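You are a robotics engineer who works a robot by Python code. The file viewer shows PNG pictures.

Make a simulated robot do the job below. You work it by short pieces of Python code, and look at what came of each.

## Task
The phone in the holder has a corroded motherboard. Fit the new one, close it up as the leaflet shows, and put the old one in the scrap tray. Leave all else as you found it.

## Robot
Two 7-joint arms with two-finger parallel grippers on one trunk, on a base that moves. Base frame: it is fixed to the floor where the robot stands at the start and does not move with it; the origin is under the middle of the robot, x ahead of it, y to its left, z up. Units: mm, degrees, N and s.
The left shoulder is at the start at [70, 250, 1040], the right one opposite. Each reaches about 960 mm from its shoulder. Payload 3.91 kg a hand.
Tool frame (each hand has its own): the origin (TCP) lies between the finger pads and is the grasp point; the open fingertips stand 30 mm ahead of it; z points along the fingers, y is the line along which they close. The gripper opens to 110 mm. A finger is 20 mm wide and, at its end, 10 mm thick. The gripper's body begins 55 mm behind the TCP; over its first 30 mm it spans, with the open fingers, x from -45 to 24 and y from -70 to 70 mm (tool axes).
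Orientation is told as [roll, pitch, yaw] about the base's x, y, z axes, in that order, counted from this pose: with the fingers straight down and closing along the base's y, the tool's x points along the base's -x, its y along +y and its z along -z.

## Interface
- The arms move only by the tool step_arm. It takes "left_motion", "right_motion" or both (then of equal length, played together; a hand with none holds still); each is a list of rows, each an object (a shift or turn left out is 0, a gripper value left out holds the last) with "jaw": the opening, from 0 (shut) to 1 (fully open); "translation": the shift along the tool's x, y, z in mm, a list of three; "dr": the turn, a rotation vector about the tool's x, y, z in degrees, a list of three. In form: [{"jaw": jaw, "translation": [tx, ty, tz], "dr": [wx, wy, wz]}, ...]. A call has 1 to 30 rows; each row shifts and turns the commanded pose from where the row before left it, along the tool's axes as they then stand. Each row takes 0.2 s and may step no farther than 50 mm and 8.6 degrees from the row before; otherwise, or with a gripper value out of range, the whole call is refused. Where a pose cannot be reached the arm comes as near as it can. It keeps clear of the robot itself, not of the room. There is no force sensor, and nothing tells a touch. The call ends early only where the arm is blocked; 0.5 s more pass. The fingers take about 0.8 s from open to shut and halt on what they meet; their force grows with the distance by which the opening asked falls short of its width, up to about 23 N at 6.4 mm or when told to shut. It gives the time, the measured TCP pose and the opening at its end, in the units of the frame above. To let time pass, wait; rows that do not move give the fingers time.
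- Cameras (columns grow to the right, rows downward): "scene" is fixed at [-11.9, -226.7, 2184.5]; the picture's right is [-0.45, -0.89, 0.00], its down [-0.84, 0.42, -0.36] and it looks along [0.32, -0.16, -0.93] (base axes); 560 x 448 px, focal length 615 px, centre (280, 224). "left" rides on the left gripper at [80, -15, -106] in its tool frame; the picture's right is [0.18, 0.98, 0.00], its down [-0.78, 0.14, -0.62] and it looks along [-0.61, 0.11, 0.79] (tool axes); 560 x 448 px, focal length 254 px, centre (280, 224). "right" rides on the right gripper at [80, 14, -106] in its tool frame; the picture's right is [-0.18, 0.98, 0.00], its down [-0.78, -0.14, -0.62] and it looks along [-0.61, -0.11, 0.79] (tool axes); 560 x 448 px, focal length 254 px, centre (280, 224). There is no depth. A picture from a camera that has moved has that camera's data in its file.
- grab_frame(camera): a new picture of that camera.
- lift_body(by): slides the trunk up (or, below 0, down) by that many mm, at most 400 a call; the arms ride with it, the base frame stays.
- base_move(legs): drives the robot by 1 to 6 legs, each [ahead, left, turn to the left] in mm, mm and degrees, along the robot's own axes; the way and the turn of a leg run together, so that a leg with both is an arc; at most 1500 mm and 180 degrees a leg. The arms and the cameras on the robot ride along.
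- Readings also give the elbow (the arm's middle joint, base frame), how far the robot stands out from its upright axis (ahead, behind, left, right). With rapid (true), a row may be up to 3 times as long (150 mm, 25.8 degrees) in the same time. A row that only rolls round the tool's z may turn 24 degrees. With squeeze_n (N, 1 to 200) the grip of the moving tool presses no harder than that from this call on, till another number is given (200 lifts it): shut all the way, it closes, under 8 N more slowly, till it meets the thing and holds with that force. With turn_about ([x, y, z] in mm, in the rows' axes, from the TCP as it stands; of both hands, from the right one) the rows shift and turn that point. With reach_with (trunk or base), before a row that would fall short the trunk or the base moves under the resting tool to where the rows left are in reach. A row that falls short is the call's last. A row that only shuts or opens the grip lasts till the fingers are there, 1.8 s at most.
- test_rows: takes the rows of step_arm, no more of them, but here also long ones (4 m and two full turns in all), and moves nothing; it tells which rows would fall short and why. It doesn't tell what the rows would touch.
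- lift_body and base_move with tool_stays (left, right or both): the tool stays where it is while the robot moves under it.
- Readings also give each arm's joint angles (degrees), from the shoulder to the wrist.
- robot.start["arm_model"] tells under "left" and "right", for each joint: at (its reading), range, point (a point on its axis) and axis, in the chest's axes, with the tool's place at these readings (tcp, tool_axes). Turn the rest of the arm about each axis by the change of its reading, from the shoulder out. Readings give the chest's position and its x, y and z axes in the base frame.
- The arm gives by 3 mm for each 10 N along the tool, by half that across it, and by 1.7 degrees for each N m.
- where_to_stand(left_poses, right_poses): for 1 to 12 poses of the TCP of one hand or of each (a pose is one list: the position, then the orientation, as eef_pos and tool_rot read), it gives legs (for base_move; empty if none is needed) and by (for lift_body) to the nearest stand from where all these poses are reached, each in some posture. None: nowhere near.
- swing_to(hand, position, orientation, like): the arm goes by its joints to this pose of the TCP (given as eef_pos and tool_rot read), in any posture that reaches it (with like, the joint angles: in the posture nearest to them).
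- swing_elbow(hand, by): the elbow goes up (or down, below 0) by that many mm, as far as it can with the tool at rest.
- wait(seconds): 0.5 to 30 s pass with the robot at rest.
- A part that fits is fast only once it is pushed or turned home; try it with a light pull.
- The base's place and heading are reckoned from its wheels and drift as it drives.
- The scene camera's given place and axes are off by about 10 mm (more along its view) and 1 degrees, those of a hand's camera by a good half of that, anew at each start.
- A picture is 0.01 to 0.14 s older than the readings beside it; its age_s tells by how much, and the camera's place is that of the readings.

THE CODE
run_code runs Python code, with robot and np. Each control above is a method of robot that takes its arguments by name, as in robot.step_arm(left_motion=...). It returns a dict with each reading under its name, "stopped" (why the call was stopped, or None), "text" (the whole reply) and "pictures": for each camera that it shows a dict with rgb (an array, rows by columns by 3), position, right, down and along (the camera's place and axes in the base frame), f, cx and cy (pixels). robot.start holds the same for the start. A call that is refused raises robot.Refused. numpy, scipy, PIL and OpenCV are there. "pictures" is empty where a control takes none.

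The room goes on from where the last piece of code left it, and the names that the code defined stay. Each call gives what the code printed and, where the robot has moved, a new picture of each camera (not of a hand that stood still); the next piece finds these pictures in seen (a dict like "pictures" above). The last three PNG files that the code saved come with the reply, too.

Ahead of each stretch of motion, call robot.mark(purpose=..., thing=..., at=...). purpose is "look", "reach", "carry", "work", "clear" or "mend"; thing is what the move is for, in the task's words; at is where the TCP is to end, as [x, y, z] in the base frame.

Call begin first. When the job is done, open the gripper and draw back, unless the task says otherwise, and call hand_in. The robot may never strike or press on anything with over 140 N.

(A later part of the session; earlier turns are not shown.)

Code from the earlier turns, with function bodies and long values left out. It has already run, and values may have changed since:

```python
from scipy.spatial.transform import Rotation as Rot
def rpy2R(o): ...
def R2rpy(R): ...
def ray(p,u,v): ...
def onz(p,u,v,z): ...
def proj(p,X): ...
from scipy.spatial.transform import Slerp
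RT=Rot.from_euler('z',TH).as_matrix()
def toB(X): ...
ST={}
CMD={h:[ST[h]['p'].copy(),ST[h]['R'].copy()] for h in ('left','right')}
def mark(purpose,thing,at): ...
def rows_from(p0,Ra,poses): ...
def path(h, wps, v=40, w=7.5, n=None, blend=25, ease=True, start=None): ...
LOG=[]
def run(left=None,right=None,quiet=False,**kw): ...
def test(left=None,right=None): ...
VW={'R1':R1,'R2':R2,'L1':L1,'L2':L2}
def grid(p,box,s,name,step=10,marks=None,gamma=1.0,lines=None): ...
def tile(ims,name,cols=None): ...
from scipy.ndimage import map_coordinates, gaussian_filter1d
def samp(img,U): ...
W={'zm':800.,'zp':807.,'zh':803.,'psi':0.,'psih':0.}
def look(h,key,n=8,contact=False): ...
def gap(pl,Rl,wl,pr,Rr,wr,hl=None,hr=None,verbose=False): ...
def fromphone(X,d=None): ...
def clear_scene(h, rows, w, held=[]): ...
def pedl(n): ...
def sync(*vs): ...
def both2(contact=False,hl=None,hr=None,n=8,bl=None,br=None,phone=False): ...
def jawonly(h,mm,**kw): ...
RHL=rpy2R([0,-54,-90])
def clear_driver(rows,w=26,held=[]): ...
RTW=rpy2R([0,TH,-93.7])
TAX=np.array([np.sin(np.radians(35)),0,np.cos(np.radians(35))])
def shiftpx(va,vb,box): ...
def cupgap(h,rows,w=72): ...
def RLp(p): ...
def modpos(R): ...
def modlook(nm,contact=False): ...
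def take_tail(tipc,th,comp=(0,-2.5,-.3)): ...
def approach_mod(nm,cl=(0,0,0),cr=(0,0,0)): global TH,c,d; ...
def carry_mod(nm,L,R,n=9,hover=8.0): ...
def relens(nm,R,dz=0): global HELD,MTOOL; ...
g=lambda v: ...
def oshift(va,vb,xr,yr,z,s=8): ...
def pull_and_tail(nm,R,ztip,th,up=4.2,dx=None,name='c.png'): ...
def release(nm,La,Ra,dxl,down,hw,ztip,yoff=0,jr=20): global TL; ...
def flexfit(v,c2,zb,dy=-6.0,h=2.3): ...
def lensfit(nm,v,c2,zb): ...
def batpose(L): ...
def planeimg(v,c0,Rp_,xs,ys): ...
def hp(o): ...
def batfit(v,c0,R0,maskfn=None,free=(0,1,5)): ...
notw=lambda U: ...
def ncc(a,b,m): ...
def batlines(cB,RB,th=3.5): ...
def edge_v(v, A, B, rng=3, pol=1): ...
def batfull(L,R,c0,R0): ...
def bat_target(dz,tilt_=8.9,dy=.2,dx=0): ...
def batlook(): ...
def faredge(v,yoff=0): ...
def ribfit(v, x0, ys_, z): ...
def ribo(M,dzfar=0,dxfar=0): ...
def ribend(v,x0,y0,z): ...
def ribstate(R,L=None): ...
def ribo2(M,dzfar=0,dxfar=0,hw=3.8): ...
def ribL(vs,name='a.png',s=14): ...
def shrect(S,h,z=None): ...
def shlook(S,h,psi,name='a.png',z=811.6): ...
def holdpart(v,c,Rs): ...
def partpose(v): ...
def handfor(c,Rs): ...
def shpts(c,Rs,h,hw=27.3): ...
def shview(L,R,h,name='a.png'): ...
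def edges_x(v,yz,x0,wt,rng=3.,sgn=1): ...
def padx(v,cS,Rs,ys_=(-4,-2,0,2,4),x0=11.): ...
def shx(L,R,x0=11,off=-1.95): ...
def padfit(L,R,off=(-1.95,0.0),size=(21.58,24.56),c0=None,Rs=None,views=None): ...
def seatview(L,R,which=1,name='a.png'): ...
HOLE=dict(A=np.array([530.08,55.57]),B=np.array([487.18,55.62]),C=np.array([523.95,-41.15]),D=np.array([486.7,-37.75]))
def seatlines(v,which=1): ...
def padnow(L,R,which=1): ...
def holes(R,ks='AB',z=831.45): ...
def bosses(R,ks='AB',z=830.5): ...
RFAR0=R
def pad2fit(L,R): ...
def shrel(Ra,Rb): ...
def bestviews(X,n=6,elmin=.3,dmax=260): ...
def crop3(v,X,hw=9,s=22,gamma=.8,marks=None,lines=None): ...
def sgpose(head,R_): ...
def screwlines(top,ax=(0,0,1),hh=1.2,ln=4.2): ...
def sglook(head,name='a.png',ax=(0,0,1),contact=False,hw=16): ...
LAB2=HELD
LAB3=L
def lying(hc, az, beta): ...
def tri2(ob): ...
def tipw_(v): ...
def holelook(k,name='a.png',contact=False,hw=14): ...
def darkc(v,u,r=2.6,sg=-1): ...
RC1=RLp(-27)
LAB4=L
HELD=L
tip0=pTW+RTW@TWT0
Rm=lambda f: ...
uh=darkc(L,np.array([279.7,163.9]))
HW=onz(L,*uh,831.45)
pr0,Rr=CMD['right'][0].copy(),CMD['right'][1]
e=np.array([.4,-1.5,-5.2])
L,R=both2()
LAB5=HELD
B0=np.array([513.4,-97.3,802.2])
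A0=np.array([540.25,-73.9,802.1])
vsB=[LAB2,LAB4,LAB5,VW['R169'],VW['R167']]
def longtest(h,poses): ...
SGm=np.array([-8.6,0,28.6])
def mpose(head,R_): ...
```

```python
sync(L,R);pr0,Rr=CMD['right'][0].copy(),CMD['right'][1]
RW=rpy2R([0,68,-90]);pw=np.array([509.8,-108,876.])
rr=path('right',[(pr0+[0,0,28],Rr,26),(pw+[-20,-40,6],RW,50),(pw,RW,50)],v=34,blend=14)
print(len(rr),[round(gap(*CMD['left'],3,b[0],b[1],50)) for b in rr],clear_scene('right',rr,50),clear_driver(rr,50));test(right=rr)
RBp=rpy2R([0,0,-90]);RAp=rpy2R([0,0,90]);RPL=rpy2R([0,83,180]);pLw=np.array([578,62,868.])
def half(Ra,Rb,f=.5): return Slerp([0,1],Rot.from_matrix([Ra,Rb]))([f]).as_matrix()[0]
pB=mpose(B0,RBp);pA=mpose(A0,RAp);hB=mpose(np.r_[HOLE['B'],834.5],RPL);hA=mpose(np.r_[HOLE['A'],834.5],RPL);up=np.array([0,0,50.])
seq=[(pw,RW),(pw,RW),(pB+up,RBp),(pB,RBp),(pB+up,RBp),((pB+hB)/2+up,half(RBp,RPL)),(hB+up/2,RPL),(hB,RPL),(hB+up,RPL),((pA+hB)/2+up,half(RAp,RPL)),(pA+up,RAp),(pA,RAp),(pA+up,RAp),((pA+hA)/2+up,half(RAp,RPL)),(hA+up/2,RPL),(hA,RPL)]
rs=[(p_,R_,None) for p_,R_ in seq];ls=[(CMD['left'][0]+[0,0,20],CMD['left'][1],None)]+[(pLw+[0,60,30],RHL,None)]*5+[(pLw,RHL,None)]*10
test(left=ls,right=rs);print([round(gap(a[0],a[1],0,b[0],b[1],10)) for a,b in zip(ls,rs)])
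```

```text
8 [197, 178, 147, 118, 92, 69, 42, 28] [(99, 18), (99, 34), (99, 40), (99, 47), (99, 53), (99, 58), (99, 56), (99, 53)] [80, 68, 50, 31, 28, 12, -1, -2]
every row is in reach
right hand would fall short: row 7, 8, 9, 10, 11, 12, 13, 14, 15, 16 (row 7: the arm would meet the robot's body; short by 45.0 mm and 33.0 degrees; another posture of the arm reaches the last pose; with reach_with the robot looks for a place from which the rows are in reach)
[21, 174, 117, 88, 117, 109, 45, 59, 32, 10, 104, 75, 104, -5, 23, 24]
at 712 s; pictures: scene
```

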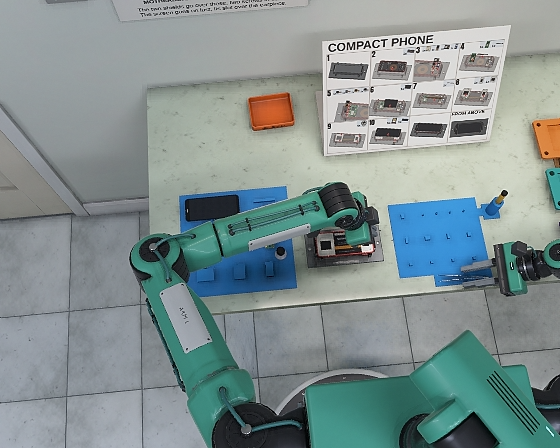

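```python
RW=rpy2R([0,55,-90]);pw=np.array([509.8,-124,872.])
rr=path('right',[(pr0+[0,0,28],Rr,26),(pw+[-34,-30,4],RW,40),(pw,RW,40)],v=34,blend=14)
print(len(rr),[round(gap(*CMD['left'],3,b[0],b[1],40)) for b in rr],clear_driver(rr,40));test(right=rr)
for nm,az in (('B',15),('B',25),('B',35),('A',10),('A',20),('A',28)):
    RPL=rpy2R([0,83,az-180]);hB=mpose(np.r_[HOLE[nm],834.5],RPL);Rp_,pp=(RBp,pB) if nm=='B' else (RAp,pA)
    seq=[(pw,RW),(pw,RW),(pB+up,RBp)]+([(pp+up,half(RBp,RPL)),(pp+up,half(RAp,RPL))] if nm=='A' else [])+[(pp+up,Rp_),(pp,Rp_),(pp+up,Rp_),((pp+hB)/2+up,half(Rp_,RPL)),(hB+up/2,RPL),(hB,RPL)]
    rs=[(p_,R_,None) for p_,R_ in seq];ls=[(CMD['left'][0]+[0,0,20],CMD['left'][1],None)]+[(pLw+[0,90,30],RHL,None)]*(len(rs)-1)
    print(nm,az,len(rs),end=' ');test(left=ls,right=rs)
```

```text
8 [199, 182, 153, 124, 96, 70, 50, 40] [80, 71, 55, 38, 35, 36, 33, 36]
every row is in reach
B 15 9 right hand would fall short: row 8, 9 (row 8: the arm would meet the robot's body; short by 22.0 mm and 16.0 degrees; another posture of the arm reaches the last pose; with reach_with the robot looks for a place from which the rows are in reach)
B 25 9 every row is in reach
B 35 9 every row is in reach
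A 10 11 right hand would fall short: row 5, 6, 7, 8, 9, 10, 11 (row 5: the arm would meet the robot's body; short by 0.0 mm and 61.0 degrees; another posture of the arm reaches the last pose; with reach_with the robot looks for a place from which the rows are in reach)
A 20 11 right hand would fall short: row 5, 6, 7, 8, 9, 10, 11 (row 5: the arm would meet the robot's body; short by 0.0 mm and 56.0 degrees; another posture of the arm reaches the last pose; with reach_with the robot looks for a place from which the rows are in reach)
A 28 11 right hand would fall short: row 5, 6, 7, 8, 9, 10 (row 5: the arm would meet the robot's body; short by 0.0 mm and 56.0 degrees; another posture of the arm reaches the last pose; with reach_with the robot looks for a place from which the rows are in reach)
at 712 s; pictures: scene
```

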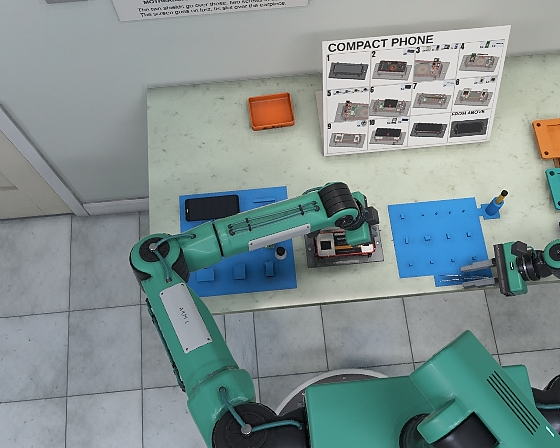

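```python
mark('look','screw C over its hole, on the way to the lying screws',pw)
run(right=rr,quiet=True)
L,R=both2();t=tipw_(L)
uh=darkc(L,proj(L,HW));HW=onz(L,*uh,831.45);print(HW,t-HW)
o_,d_=ray(L,278.5,171.1);d_/=np.linalg.norm(d_)
tile([crop3(R,t,12,26,gamma=.8),crop3(R,t,12,26,gamma=.8,lines=screwlines(t+[0,0,4.0],ln=4.0)+[[t-d_*1.1,t+d_*1.1]],marks=[HW])],'a.png')
```

```text
L [523.68 -34.22 868.46] [ -0.07 -26.98 -89.8 ] 5 R [ 510.46 -123.42  871.05] [ -0.08  55.1  -90.  ] 7 PD [-0.12  0.15  0.17] ['roxN', 'roxF', 'royR', 'roxN', 'riyR']
[523.77 -40.64 831.45] [-0.28 -0.62  4.96]
at 714 s; pictures: scene, right, a.png
```

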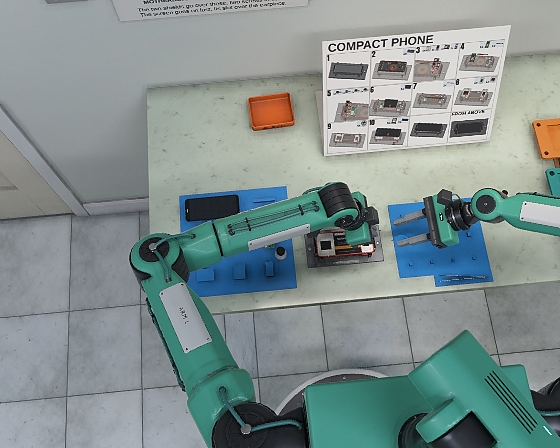

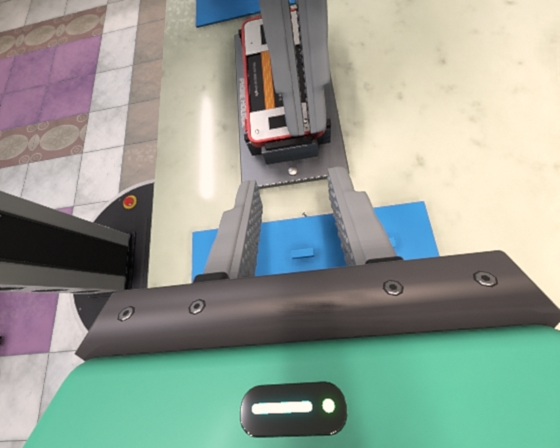

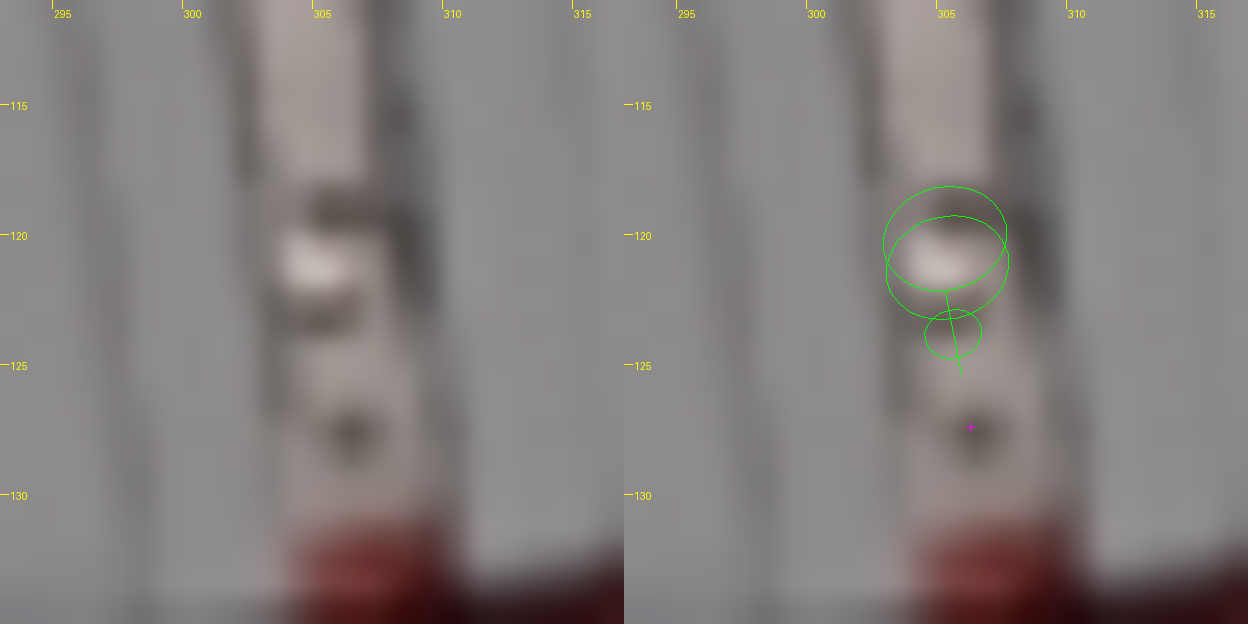

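```python
STIP=(tipw_(L)-d_*.35-L['H'][0])@L['H'][1];sync(L,R)
def tiplook(name='a.png',contact=False,ln=4.0):
    L,R=both2(contact=contact);t=tipw_(L)
    print('w',ST['left']['w'],'lag',L['H'][0]-CMD['left'][0],'tip-hole',t-HW,'corner z',(L['H'][0]+L['H'][1]@[10,0,30])[2].round(2))
    tile([crop3(v,HW+[0,0,1],10,20,gamma=.8) for v in (L,R)]+[crop3(v,HW+[0,0,1],10,20,gamma=.8,lines=screwlines(t+[0,0,ln],ln=ln),marks=[HW]) for v in (L,R)],name)
    return L,R
p0=CMD['left'][0].copy();e=HW+[0,0,1.3]-tipw_(L);print(e);e[:2]*=.7
mark('carry','screw C',p0+e)
run(left=[(p0+e*[.8,.8,.35],RC1,None),(p0+e*[1,1,.75],RC1,None),(p0+e,RC1,None)],quiet=True)
Lpre=L;L,R=tiplook();print('scene shift',oshift(Lpre,L,(490,516),(-36,-18),831.45))
```

```text
[ 0.31  0.34 -3.87]
L [524.5  -33.69 864.39] [ -0.11 -26.97 -89.77] 5 R [ 510.27 -123.64  870.79] [ -0.11  55.1  -90.05] 7 PD [-0.11  0.14  0.17] ['roxN', 'roxF', 'royR', 'roxN', 'riyR']
w 3.0 lag [ 0.61  0.3  -0.2 ] tip-hole [0.5 0.2 1.1] corner z 833.12
scene shift (np.float32(-0.06), np.float32(0.15), 0.99)
at 715 s; pictures: scene, left, a.png
```

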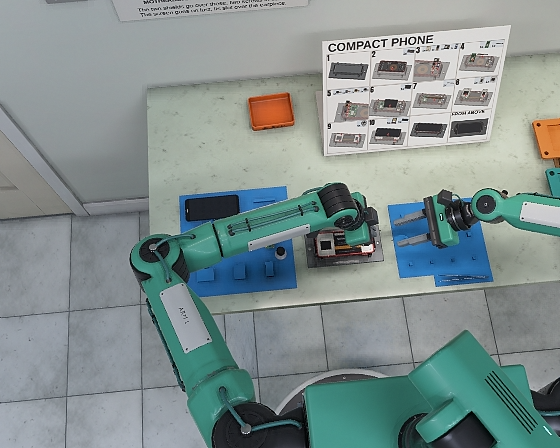

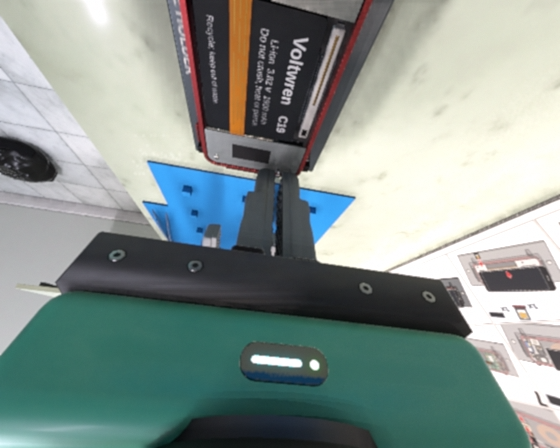

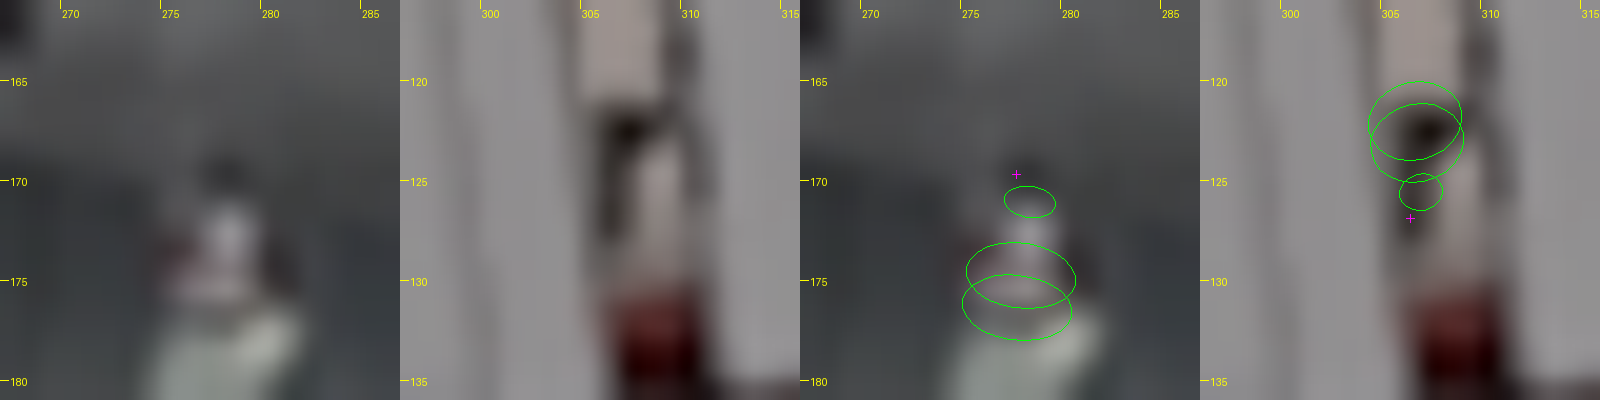

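```python
sync(L);p0=CMD['left'][0].copy();e=np.array([-.25,-.05,-1.5])
run(left=[(p0+e*[1,1,.5],RC1,None),(p0+e,RC1,None)],quiet=True)
Lpre=L;L,R=tiplook(contact='left');print('scene shift',oshift(Lpre,L,(490,516),(-36,-18),831.45),'screw',shiftpx(Lpre,L,(275,170,282,178)))
```

```text
L [524.43 -33.91 863.28] [  0.02 -26.92 -89.77] 5 R [ 510.24 -123.72  870.96] [ -0.1   55.11 -90.05] 7 PD [-0.11  0.1   0.2 ] ['roxN', 'roxF', 'royR', 'roxN', 'riyR']
w 3.0 lag [ 0.17 -0.17  0.39] tip-hole [ 0.5   0.01 -0.02] corner z 832.0
scene shift (np.float32(0.06), np.float32(-0.01), 1.0) screw (array([-0.15, -0.87], dtype=float32), 0.778)
at 716 s; pictures: scene, a.png
```

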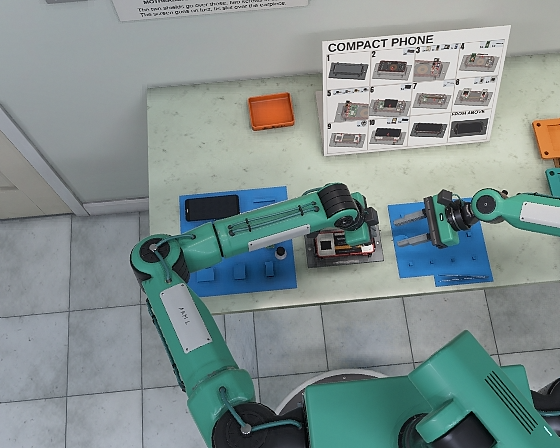

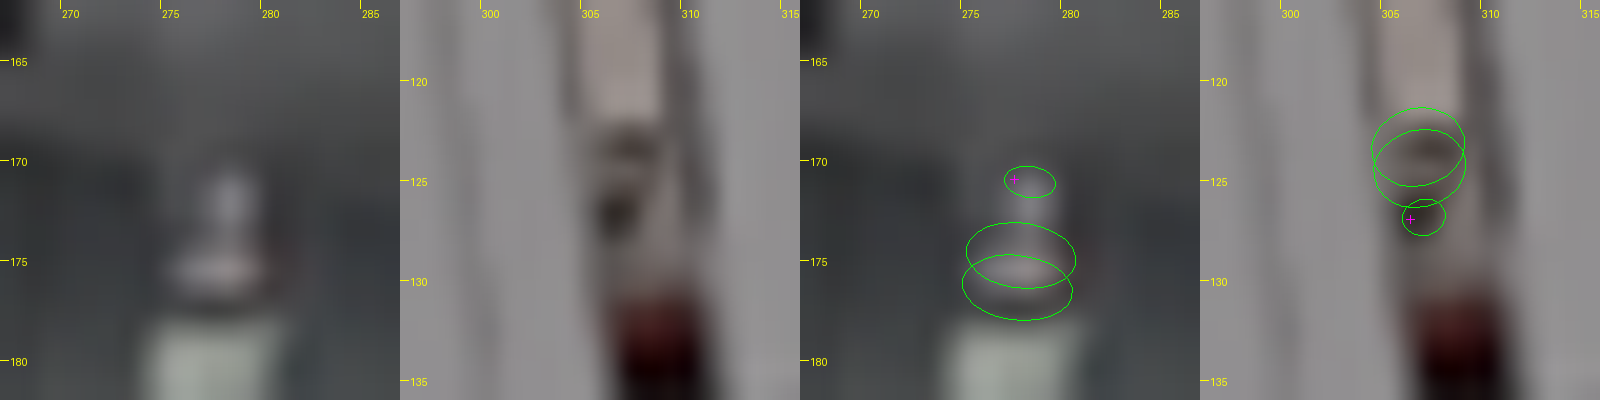

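```python
p0=CMD['left'][0].copy();e=np.array([-.3,0,-.3])
run(left=[(p0+e,RC1,None)],quiet=True)
Lpre=L;L,R=tiplook(contact='left');print('scene shift',oshift(Lpre,L,(490,516),(-36,-18),831.45),'screw',shiftpx(Lpre,L,(275,170,282,178)))
```

```text
L [524.42 -33.95 863.19] [  0.03 -26.91 -89.76] 5 R [ 510.31 -123.66  870.86] [ -0.11  55.11 -90.05] 7 PD [-0.12  0.09  0.2 ] ['roxN', 'roxF', 'royR', 'roxN', 'riyR']
w 3.0 lag [ 0.47 -0.21  0.6 ] tip-hole [ 0.49 -0.02 -0.11] corner z 831.91
scene shift (np.float32(0.01), np.float32(-0.03), 1.0) screw (array([-0.02, -0.03], dtype=float32), 0.995)
at 716 s; pictures: scene, a.png
```

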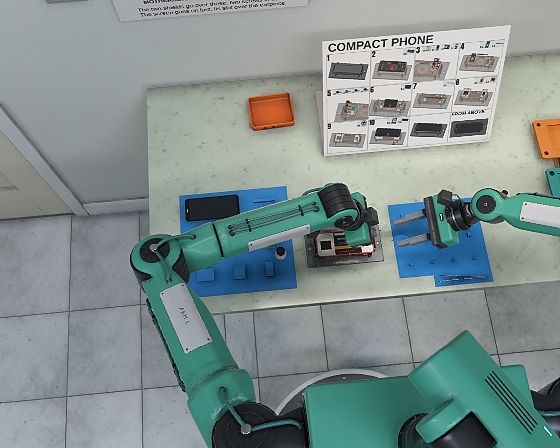

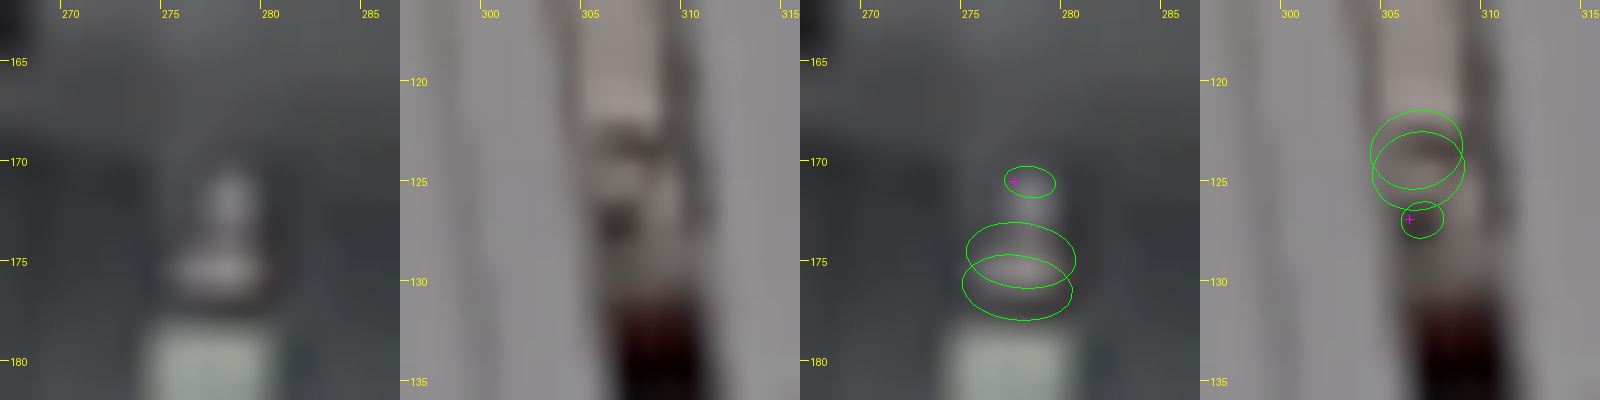

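```python
mark('clear','screw C, let go',CMD['left'][0])
jawonly('left',7)
Lpre=L;L,R=both2()
tile([crop3(v,HW+[0,0,1],10,20,gamma=.8) for v in (L,R)]+[crop3(v,HW+[0,0,1],10,20,gamma=.8,lines=screwlines(HW+[0,0,2.75],ln=2.75),marks=[HW]) for v in (L,R)],'a.png')
```

```text
left jaw 7 w 7.4 dt 0.6
L [523.55 -33.62 863.23] [ -0.03 -27.01 -89.86] 5 R [ 509.97 -123.83  871.12] [ -0.11  55.11 -90.07] 7 PD [0.09 0.04 0.32] ['roxN', 'roxF', 'royR', 'roxN', 'riyR']
at 717 s; pictures: scene, left, a.png
```

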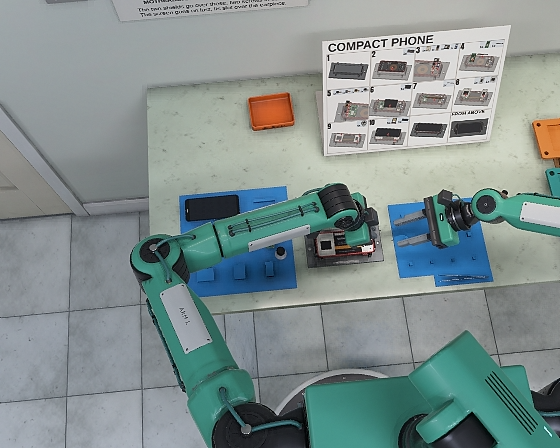

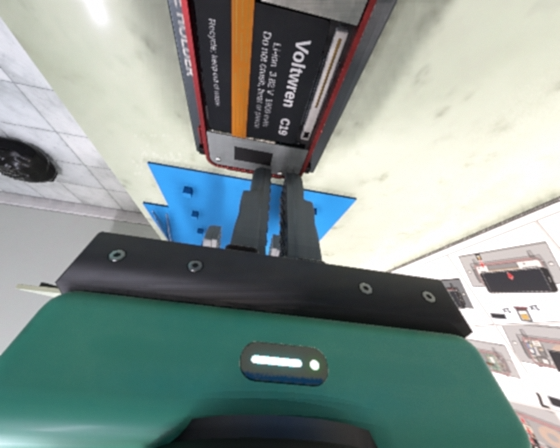

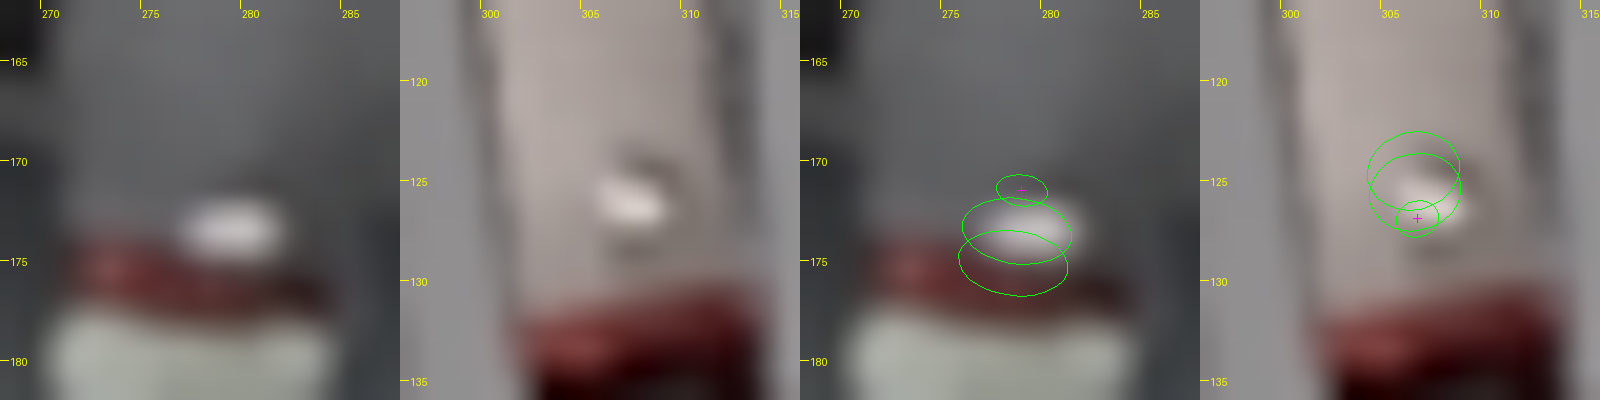

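```python
print(W['plate.y0'],W['matR.y1'],W['psi'],pedl('plate')[:2],pedl('matR')[2:4])
def zprof(v,x,y,zr=(797,807),hw=3):
    zs=np.arange(*zr,.05);pr=np.mean([samp(v['rgbf'],proj(v,np.c_[0*zs+xx,0*zs+y,zs])[None])[0] for xx in np.linspace(x-hw,x+hw,13)],0)
    out=[]
    for e in (pr.mean(1),pr[:,0]-pr[:,2]):
        g_=np.abs(gaussian_filter1d(e,4,order=1));pk=[i for i in range(5,len(g_)-5) if g_[i]==g_[max(i-10,0):i+11].max() and g_[i]>.25*g_.max()];out.append([round(zs[i],2) for i in pk])
    return out
for nm in ('R175','R174','R159','R158'): print(nm,zprof(VW[nm],548,pedl('plate')[0][1],hw=2.5),zprof(VW[nm],525,pedl('plate')[0][1]))
for v in (LAB4,LAB5): print('mat',zprof(v,535,pedl('matR')[2][1]),zprof(v,560,pedl('matR')[2][1]))
```

```text
-70.65392852224838 -100.72699256197181 0.02589651774751422 [[463.71 -70.68 810.67]
 [553.57 -70.64 810.67]] [[ 603.36 -100.69  810.67]
 [ 421.05 -100.77  810.67]]
R175 [[np.float64(799.2), np.float64(800.8), np.float64(804.75), np.float64(805.75), np.float64(806.45)], [np.float64(800.85), np.float64(805.65)]] [[np.float64(799.25), np.float64(800.8), np.float64(804.7), np.float64(805.7), np.float64(806.45)], [np.float64(799.2), np.float64(800.75), np.float64(805.6), np.float64(806.6)]]
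R174 [[np.float64(798.2), np.float64(799.95), np.float64(803.95), np.float64(805.0), np.float64(805.7)], [np.float64(798.35), np.float64(800.0), np.float64(804.95)]] [[np.float64(798.4), np.float64(799.95), np.float64(805.0), np.float64(805.75)], [np.float64(798.35), np.float64(799.95), np.float64(804.9), np.float64(805.95)]]
R159 [[np.float64(799.2), np.float64(800.9), np.float64(804.85), np.float64(805.95), np.float64(806.7)], [np.float64(799.1), np.float64(800.9), np.float64(805.9)]] [[np.float64(799.1), np.float64(800.85), np.float64(805.8), np.float64(806.65)], [np.float64(798.7), np.float64(800.9), np.float64(805.75)]]
R158 [[np.float64(799.55), np.float64(801.4), np.float64(805.25), np.float64(806.45)], [np.float64(801.45), np.float64(806.35)]] [[np.float64(799.55), np.float64(801.3), np.float64(806.25)], [np.float64(799.25), np.float64(801.3), np.float64(806.15)]]
mat [[np.float64(797.75), np.float64(800.55), np.float64(802.2)], [np.float64(801.2)]] [[np.float64(797.7), np.float64(800.55), np.float64(802.15)], [np.float64(801.2)]]
mat [[np.float64(797.95), np.float64(800.6), np.float64(802.15)], [np.float64(801.25)]] [[np.float64(797.95), np.float64(800.65), np.float64(802.2)], [np.float64(801.2)]]
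at 717 s; pictures: none, as the robot has not moved
```

```python
LC_in,RC_in=L,R;sync(L,R)
B0=np.array([513.3,-97.3,802.0]);SGm=np.array([-8.2,0,28.7]);RBp=rpy2R([0,1,-90])
p0=CMD['left'][0].copy();pLw=np.array([580,64,868.])
ll=[(p0+[0,0,3],RC1,7)]+path('left',[(p0+[0,2,14],RC1,7),(pLw+[-20,-30,8],RLp(-46),0),(pLw,RHL,0)],v=26,w=6,blend=10,start=(p0+[0,0,3],RC1))
ph=mpose(B0+[.3,0,9],RBp);pr0,Rr=CMD['right'][0].copy(),CMD['right'][1]
rr=[(pr0,Rr,None)]*2+path('right',[(ph+[0,-12,22],rpy2R([0,22,-90]),10),(ph+[0,0,8],RBp,10),(ph,RBp,10)],v=14,w=7.5,blend=8)
n=max(len(ll),len(rr));ll+=[ll[-1]]*(n-len(ll));rr+=[rr[-1]]*(n-len(rr))
print(n,[round(gap(a[0],a[1],7,b[0],b[1],b[2] or 40)) for a,b in zip(ll,rr)],clear_scene('right',rr,20),cupgap('left',ll,7));test(left=ll,right=rr)
```

```text
11 [42, 42, 53, 65, 80, 96, 114, 111, 89, 72, 71] [(99, 44), (99, 44), (99, 42), (99, 38), (99, 34), (99, 31), (146, 28), (131, 24), (118, 20), (98, 14), (92, 8)] [92.1, 96.3, 79.1, 60.4, 45.7, 35.3, 36.4, 41.9, 41.9, 41.9, 41.9]
every row is in reach
at 717 s; pictures: scene
```

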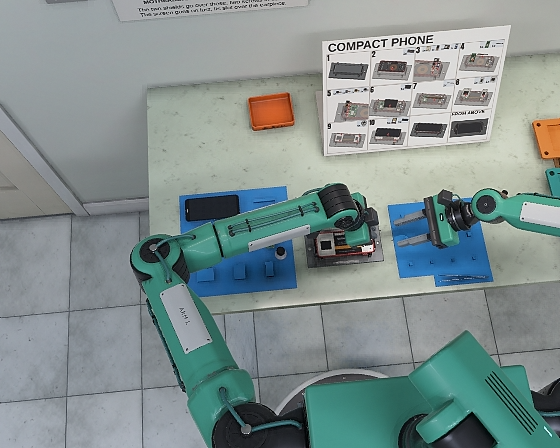

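```python
mark('reach','screw B',ph)
run(left=ll,right=rr,quiet=True)
def lylook(head,az,name='a.png',contact=False,hw=14):
    L,R=both2(contact=contact);H=R['H'];head=np.asarray(head,float)
    print('lag',H[0]-CMD['right'][0],'w',ST['right']['w'],'head in tool',(head-H[0])@H[1],'corners',H[0]+H[1]@[-10,0,30],(H[0]+H[1]@[10,0,30])[2].round(2))
    w_=ST['right']['w'];fl=[np.array([H[0]+H[1]@[a,s_*w_/2,b] for a,b in ((-10,24),(-10,30),(-2,30))]) for s_ in (1,-1)]
    tile([crop3(R,head,hw,640/(2*hw)),crop3(R,head,hw,640/(2*hw),lines=lying(head,az,0)+fl)],name)
    return L,R
L,R=lylook(B0,-55)
tile([crop3(L,fromphone(np.r_[HOLE[k],833]),10,24) for k in 'CD']+[crop3(R,fromphone(np.r_[HOLE[k],833]),10,24) for k in 'CD' if proj(R,fromphone(np.r_[HOLE[k],833]))[1]>10],'b.png')
```

```text
L [580.72  62.49 865.63] [  0.51 -53.86 -90.35] 7 R [514.69 -90.38 839.57] [  0.26   0.91 -90.1 ] 12 PD [0.28 0.28 0.12] ['roxN', 'rixF', 'roxN', 'roxF', 'royR']
lag [ 1.09 -0.78 -0.27] w 10.3 head in tool [-7.52 -1.55 37.45] corners [514.81 -99.91 809.41] 809.73
at 720 s; pictures: scene, right, left, a.png, b.png
```

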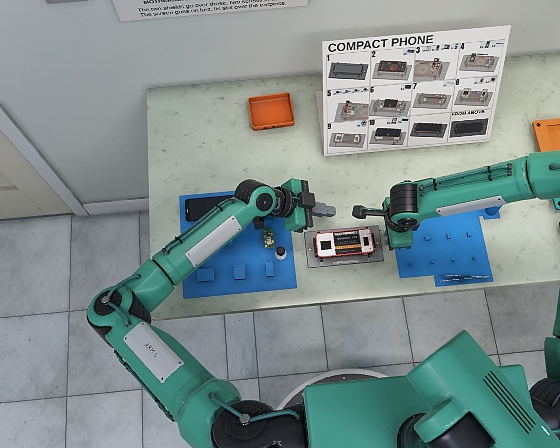

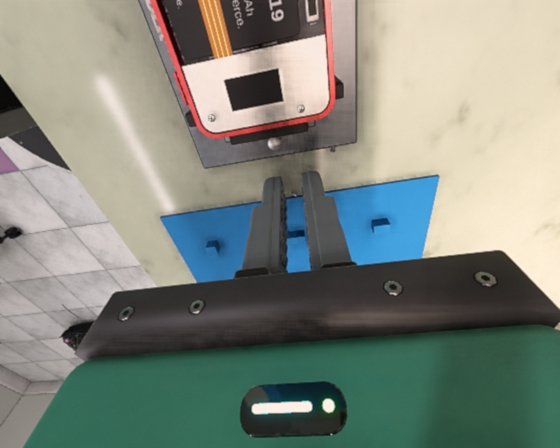

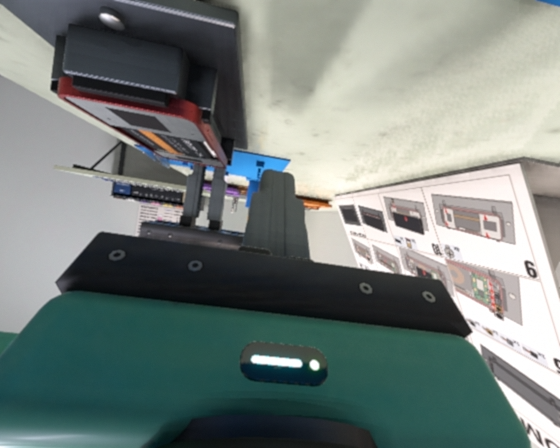

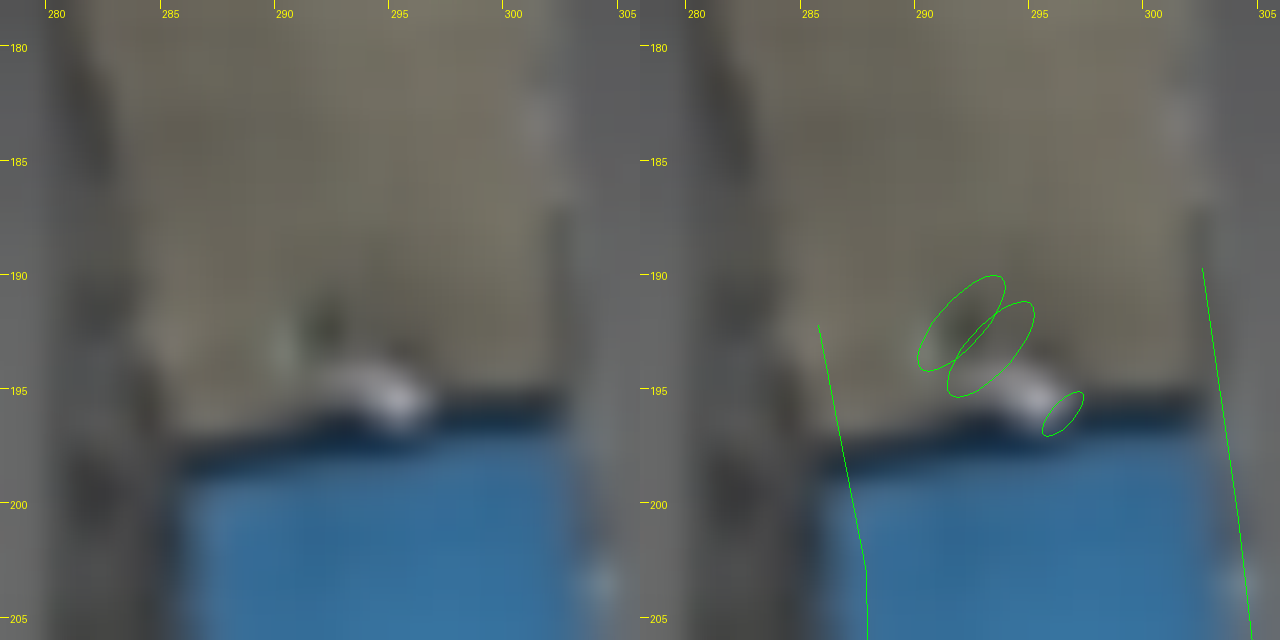

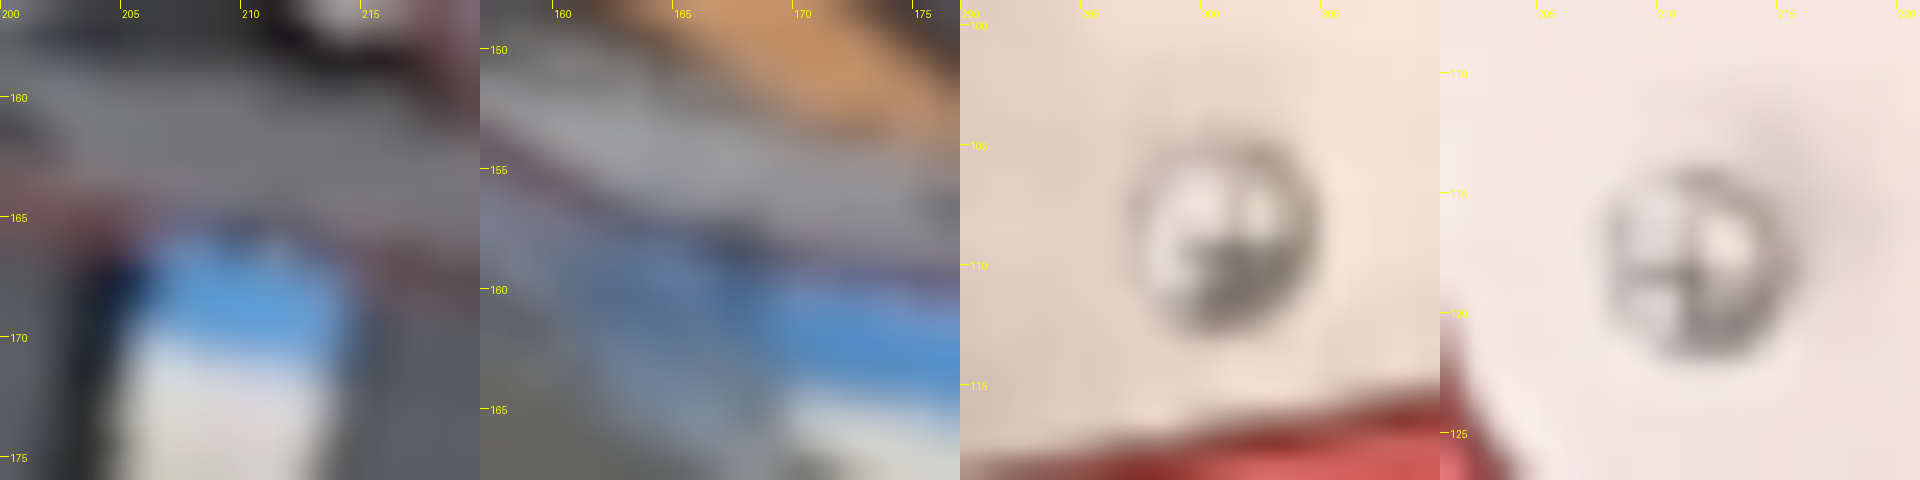

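```python
RCD=R;sync(L,R);pg=mpose(B0+[.3,0,.4],RBp)+[0,0,0]
p0=CMD['right'][0].copy();e=pg-p0;print(e)
run(right=[(p0+e*[.7,.7,.3],RBp,None),(p0+e*[.9,.9,.7],RBp,None),(p0+e*[.9,.9,1],RBp,None)],quiet=True)
L,R=lylook(B0,-55)
```

```text
[-1.09  0.78 -8.33]
L [581.17  61.94 865.37] [  0.44 -53.86 -90.33] 6 R [513.81 -90.32 831.36] [  0.21   0.98 -90.1 ] 9 PD [0.26 0.24 0.15] ['roxN', 'roxN', 'roxF', 'royR']
lag [ 0.1  -0.64  0.12] w 10.3 head in tool [-7.48 -0.6  29.24] corners [513.9 -99.8 801.2] 801.54
at 721 s; pictures: scene, right, a.png
```

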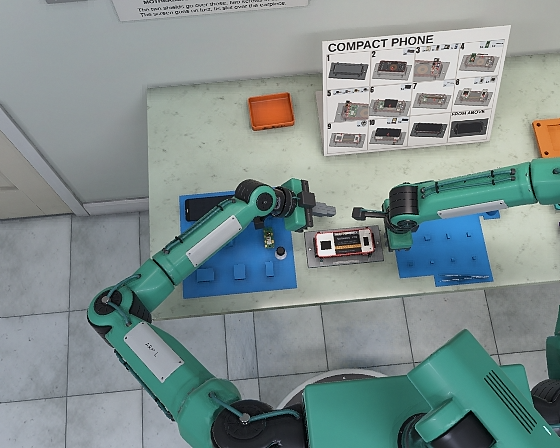

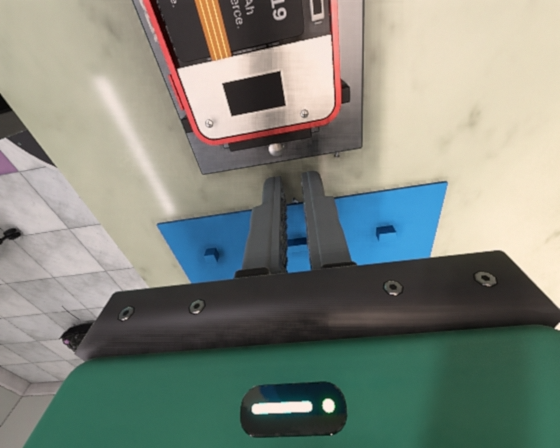

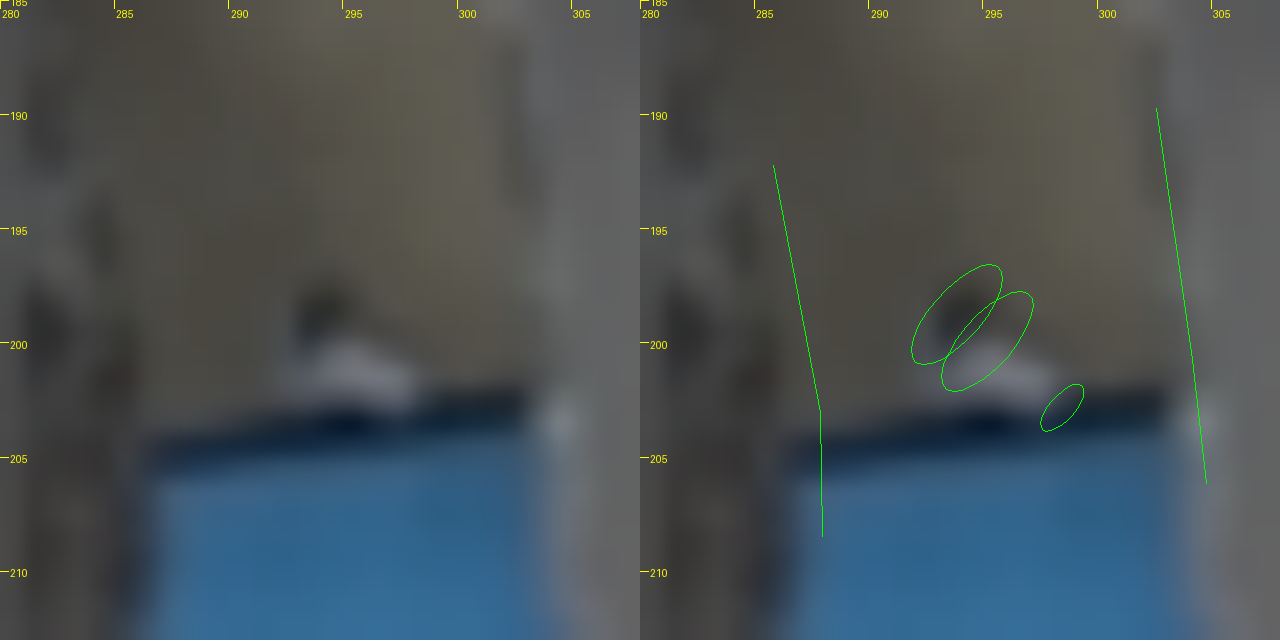

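```python
sync(R);p0=CMD['right'][0].copy();e=np.array([-.25,.9,-.5])
run(right=[(p0+e*.6,RBp,None),(p0+e,RBp,None)],quiet=True)
L,R=lylook(B0,-55,contact='right')
Ht=(B0-R['H'][0])@R['H'][1]
if -.8<Ht[1]<.3 and -8.8<Ht[0]<-7.9 and Ht[2]<29.0:
    jawonly('right',2.3)
    L,R=lylook(B0,-90,'b.png',contact='right')
```

```text
L [579.91  63.17 865.47] [  0.63 -53.95 -90.37] 6 R [513.58 -89.22 831.5 ] [  0.2    0.79 -90.09] 8 PD [0.4  0.25 0.03] ['roxN', 'rixF', 'roxN', 'roxF', 'royR']
lag [0.02 0.2  0.64] w 10.3 head in tool [-8.49 -0.37 29.39] corners [513.67 -98.8  801.37] 801.64
at 722 s; pictures: scene, a.png
```

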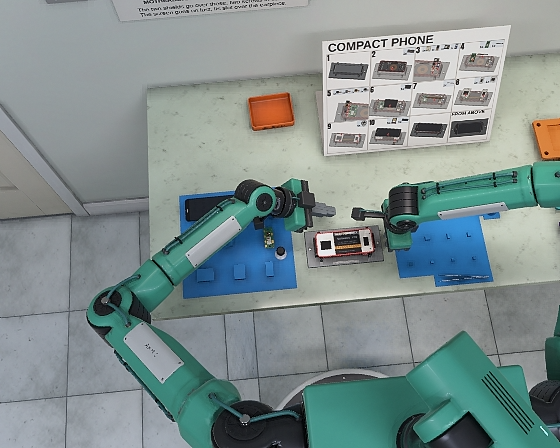

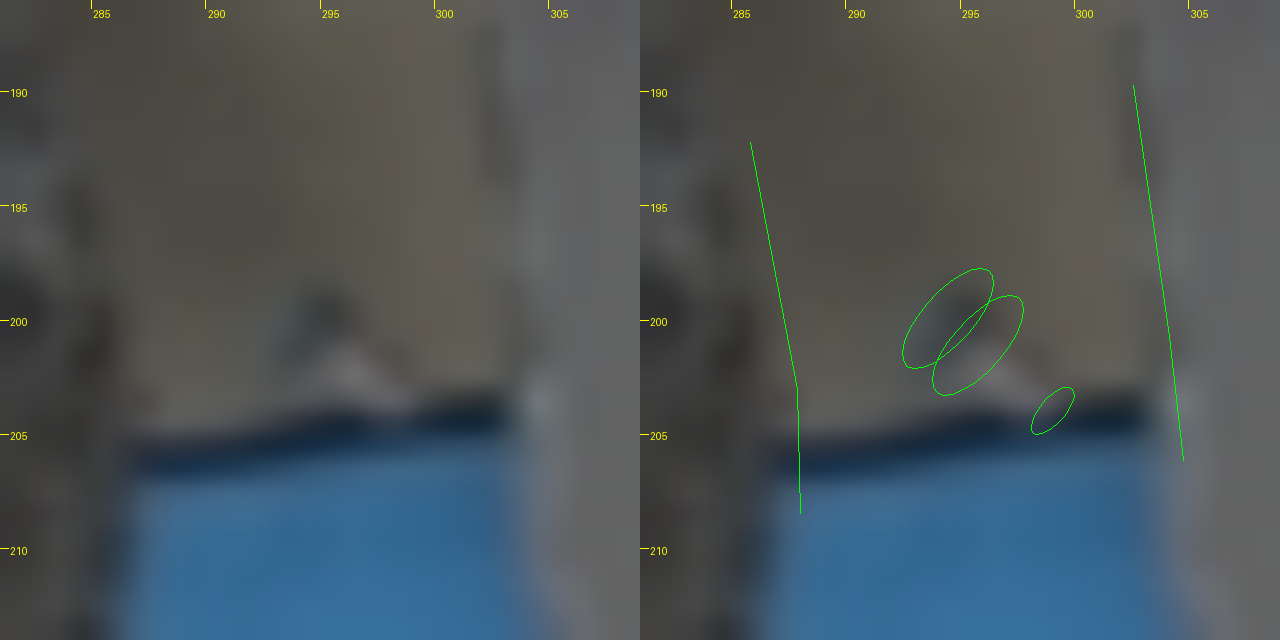

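```python
p0=CMD['right'][0].copy();e=np.array([0,-.1,-.6])
run(right=[(p0+e,RBp,None)],quiet=True)
L,R=lylook(B0,-55,contact='right')
```

```text
L [580.28  62.4  865.59] [  0.61 -53.9  -90.41] 7 R [513.45 -89.15 830.61] [  0.25   0.81 -90.12] 7 PD [0.37 0.27 0.06] ['roxN', 'rixF', 'roxN', 'roxF', 'royR']
lag [-0.11  0.37  0.35] w 10.3 head in tool [-8.56 -0.25 28.49] corners [513.56 -98.72 800.47] 800.76
at 722 s; pictures: scene, a.png
```

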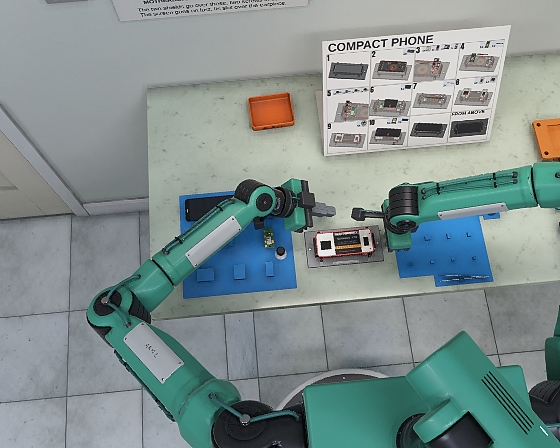

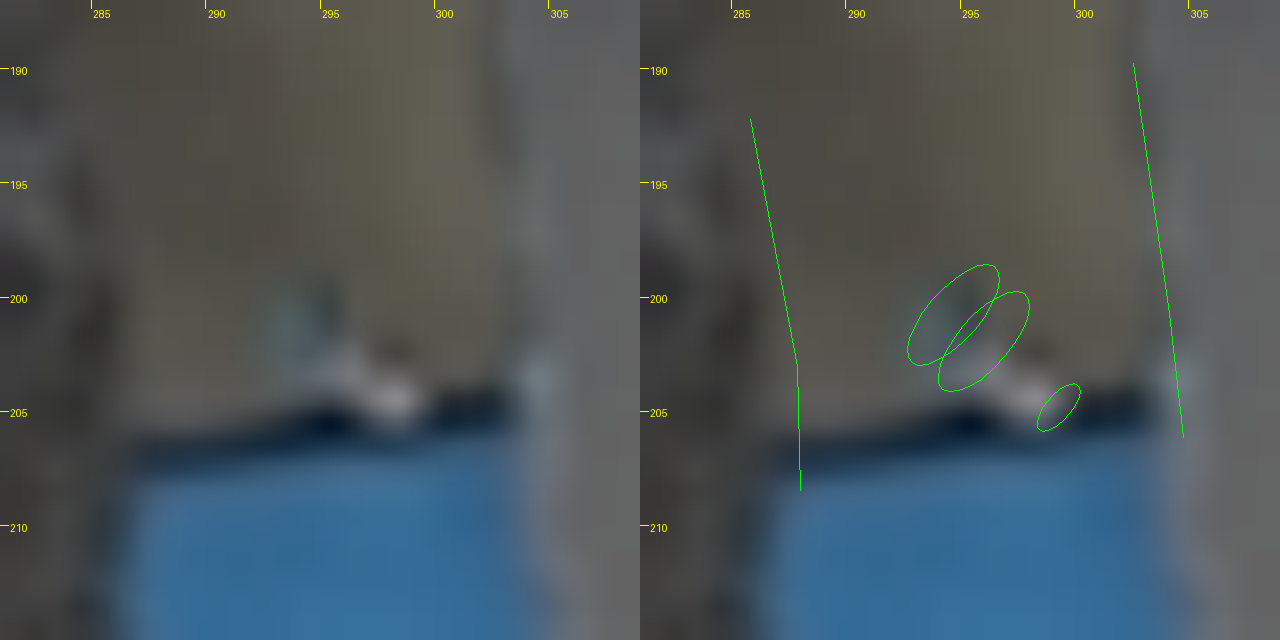

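```python
Rpre=R
jawonly('right',2.3)
L,R=lylook(B0,-70,contact='right')
```

```text
right jaw 2.3 w 2.6 dt 0.6
L [580.13  62.48 865.38] [  0.66 -53.91 -90.44] 7 R [513.58 -88.74 830.38] [  0.16   0.8  -90.13] 7 PD [0.37 0.27 0.03] ['roxN', 'rixF', 'roxN', 'roxF', 'royR']
lag [0.02 0.77 0.12] w 2.6 head in tool [-8.95 -0.34 28.26] corners [513.64 -98.33 800.24] 800.52
at 723 s; pictures: scene, right, a.png
```

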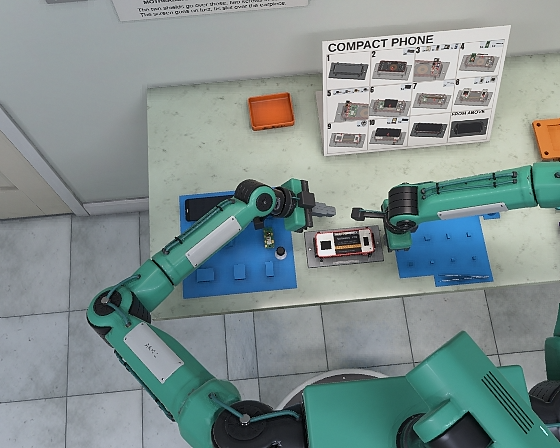

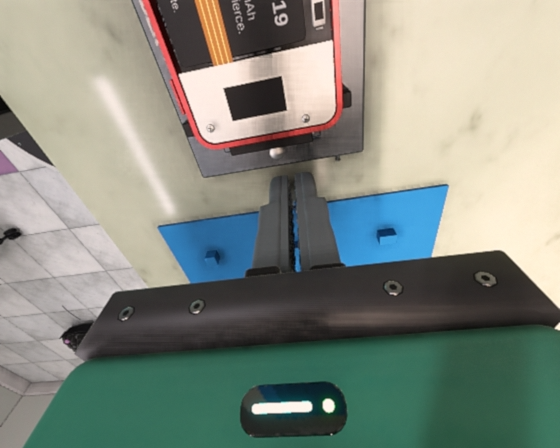

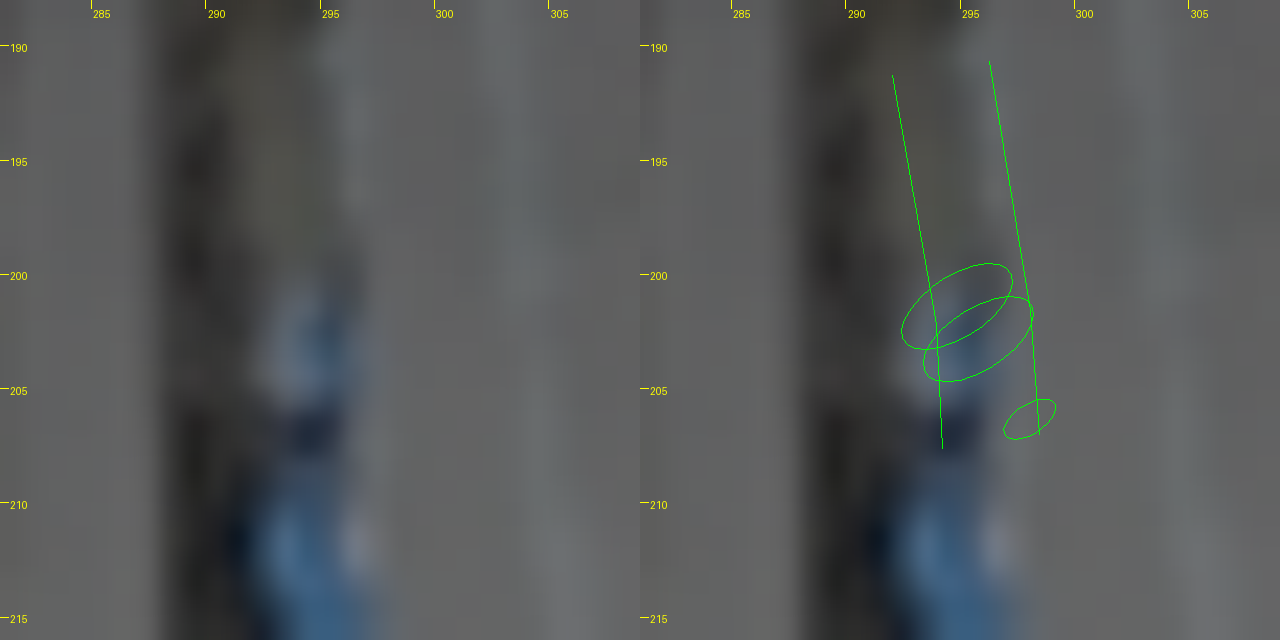

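```python
Rz_=look('right','tmp',32,contact=True)
def enh(v,box,s,lo=None,hi=None):
    a=v['rgbf'][box[1]:box[3],box[0]:box[2]];lo=a.min() if lo is None else lo;hi=a.max() if hi is None else hi
    full=np.clip((v['rgbf']-lo)/(hi-lo)*255,0,255).astype(np.uint8);return grid(full,box,s,None,step=5)
tile([enh(Rz_,(280,185,312,225),20),enh(Rpre,(280,185,312,225),20)],'a.png')
```

```text
at 723 s; pictures: a.png
```

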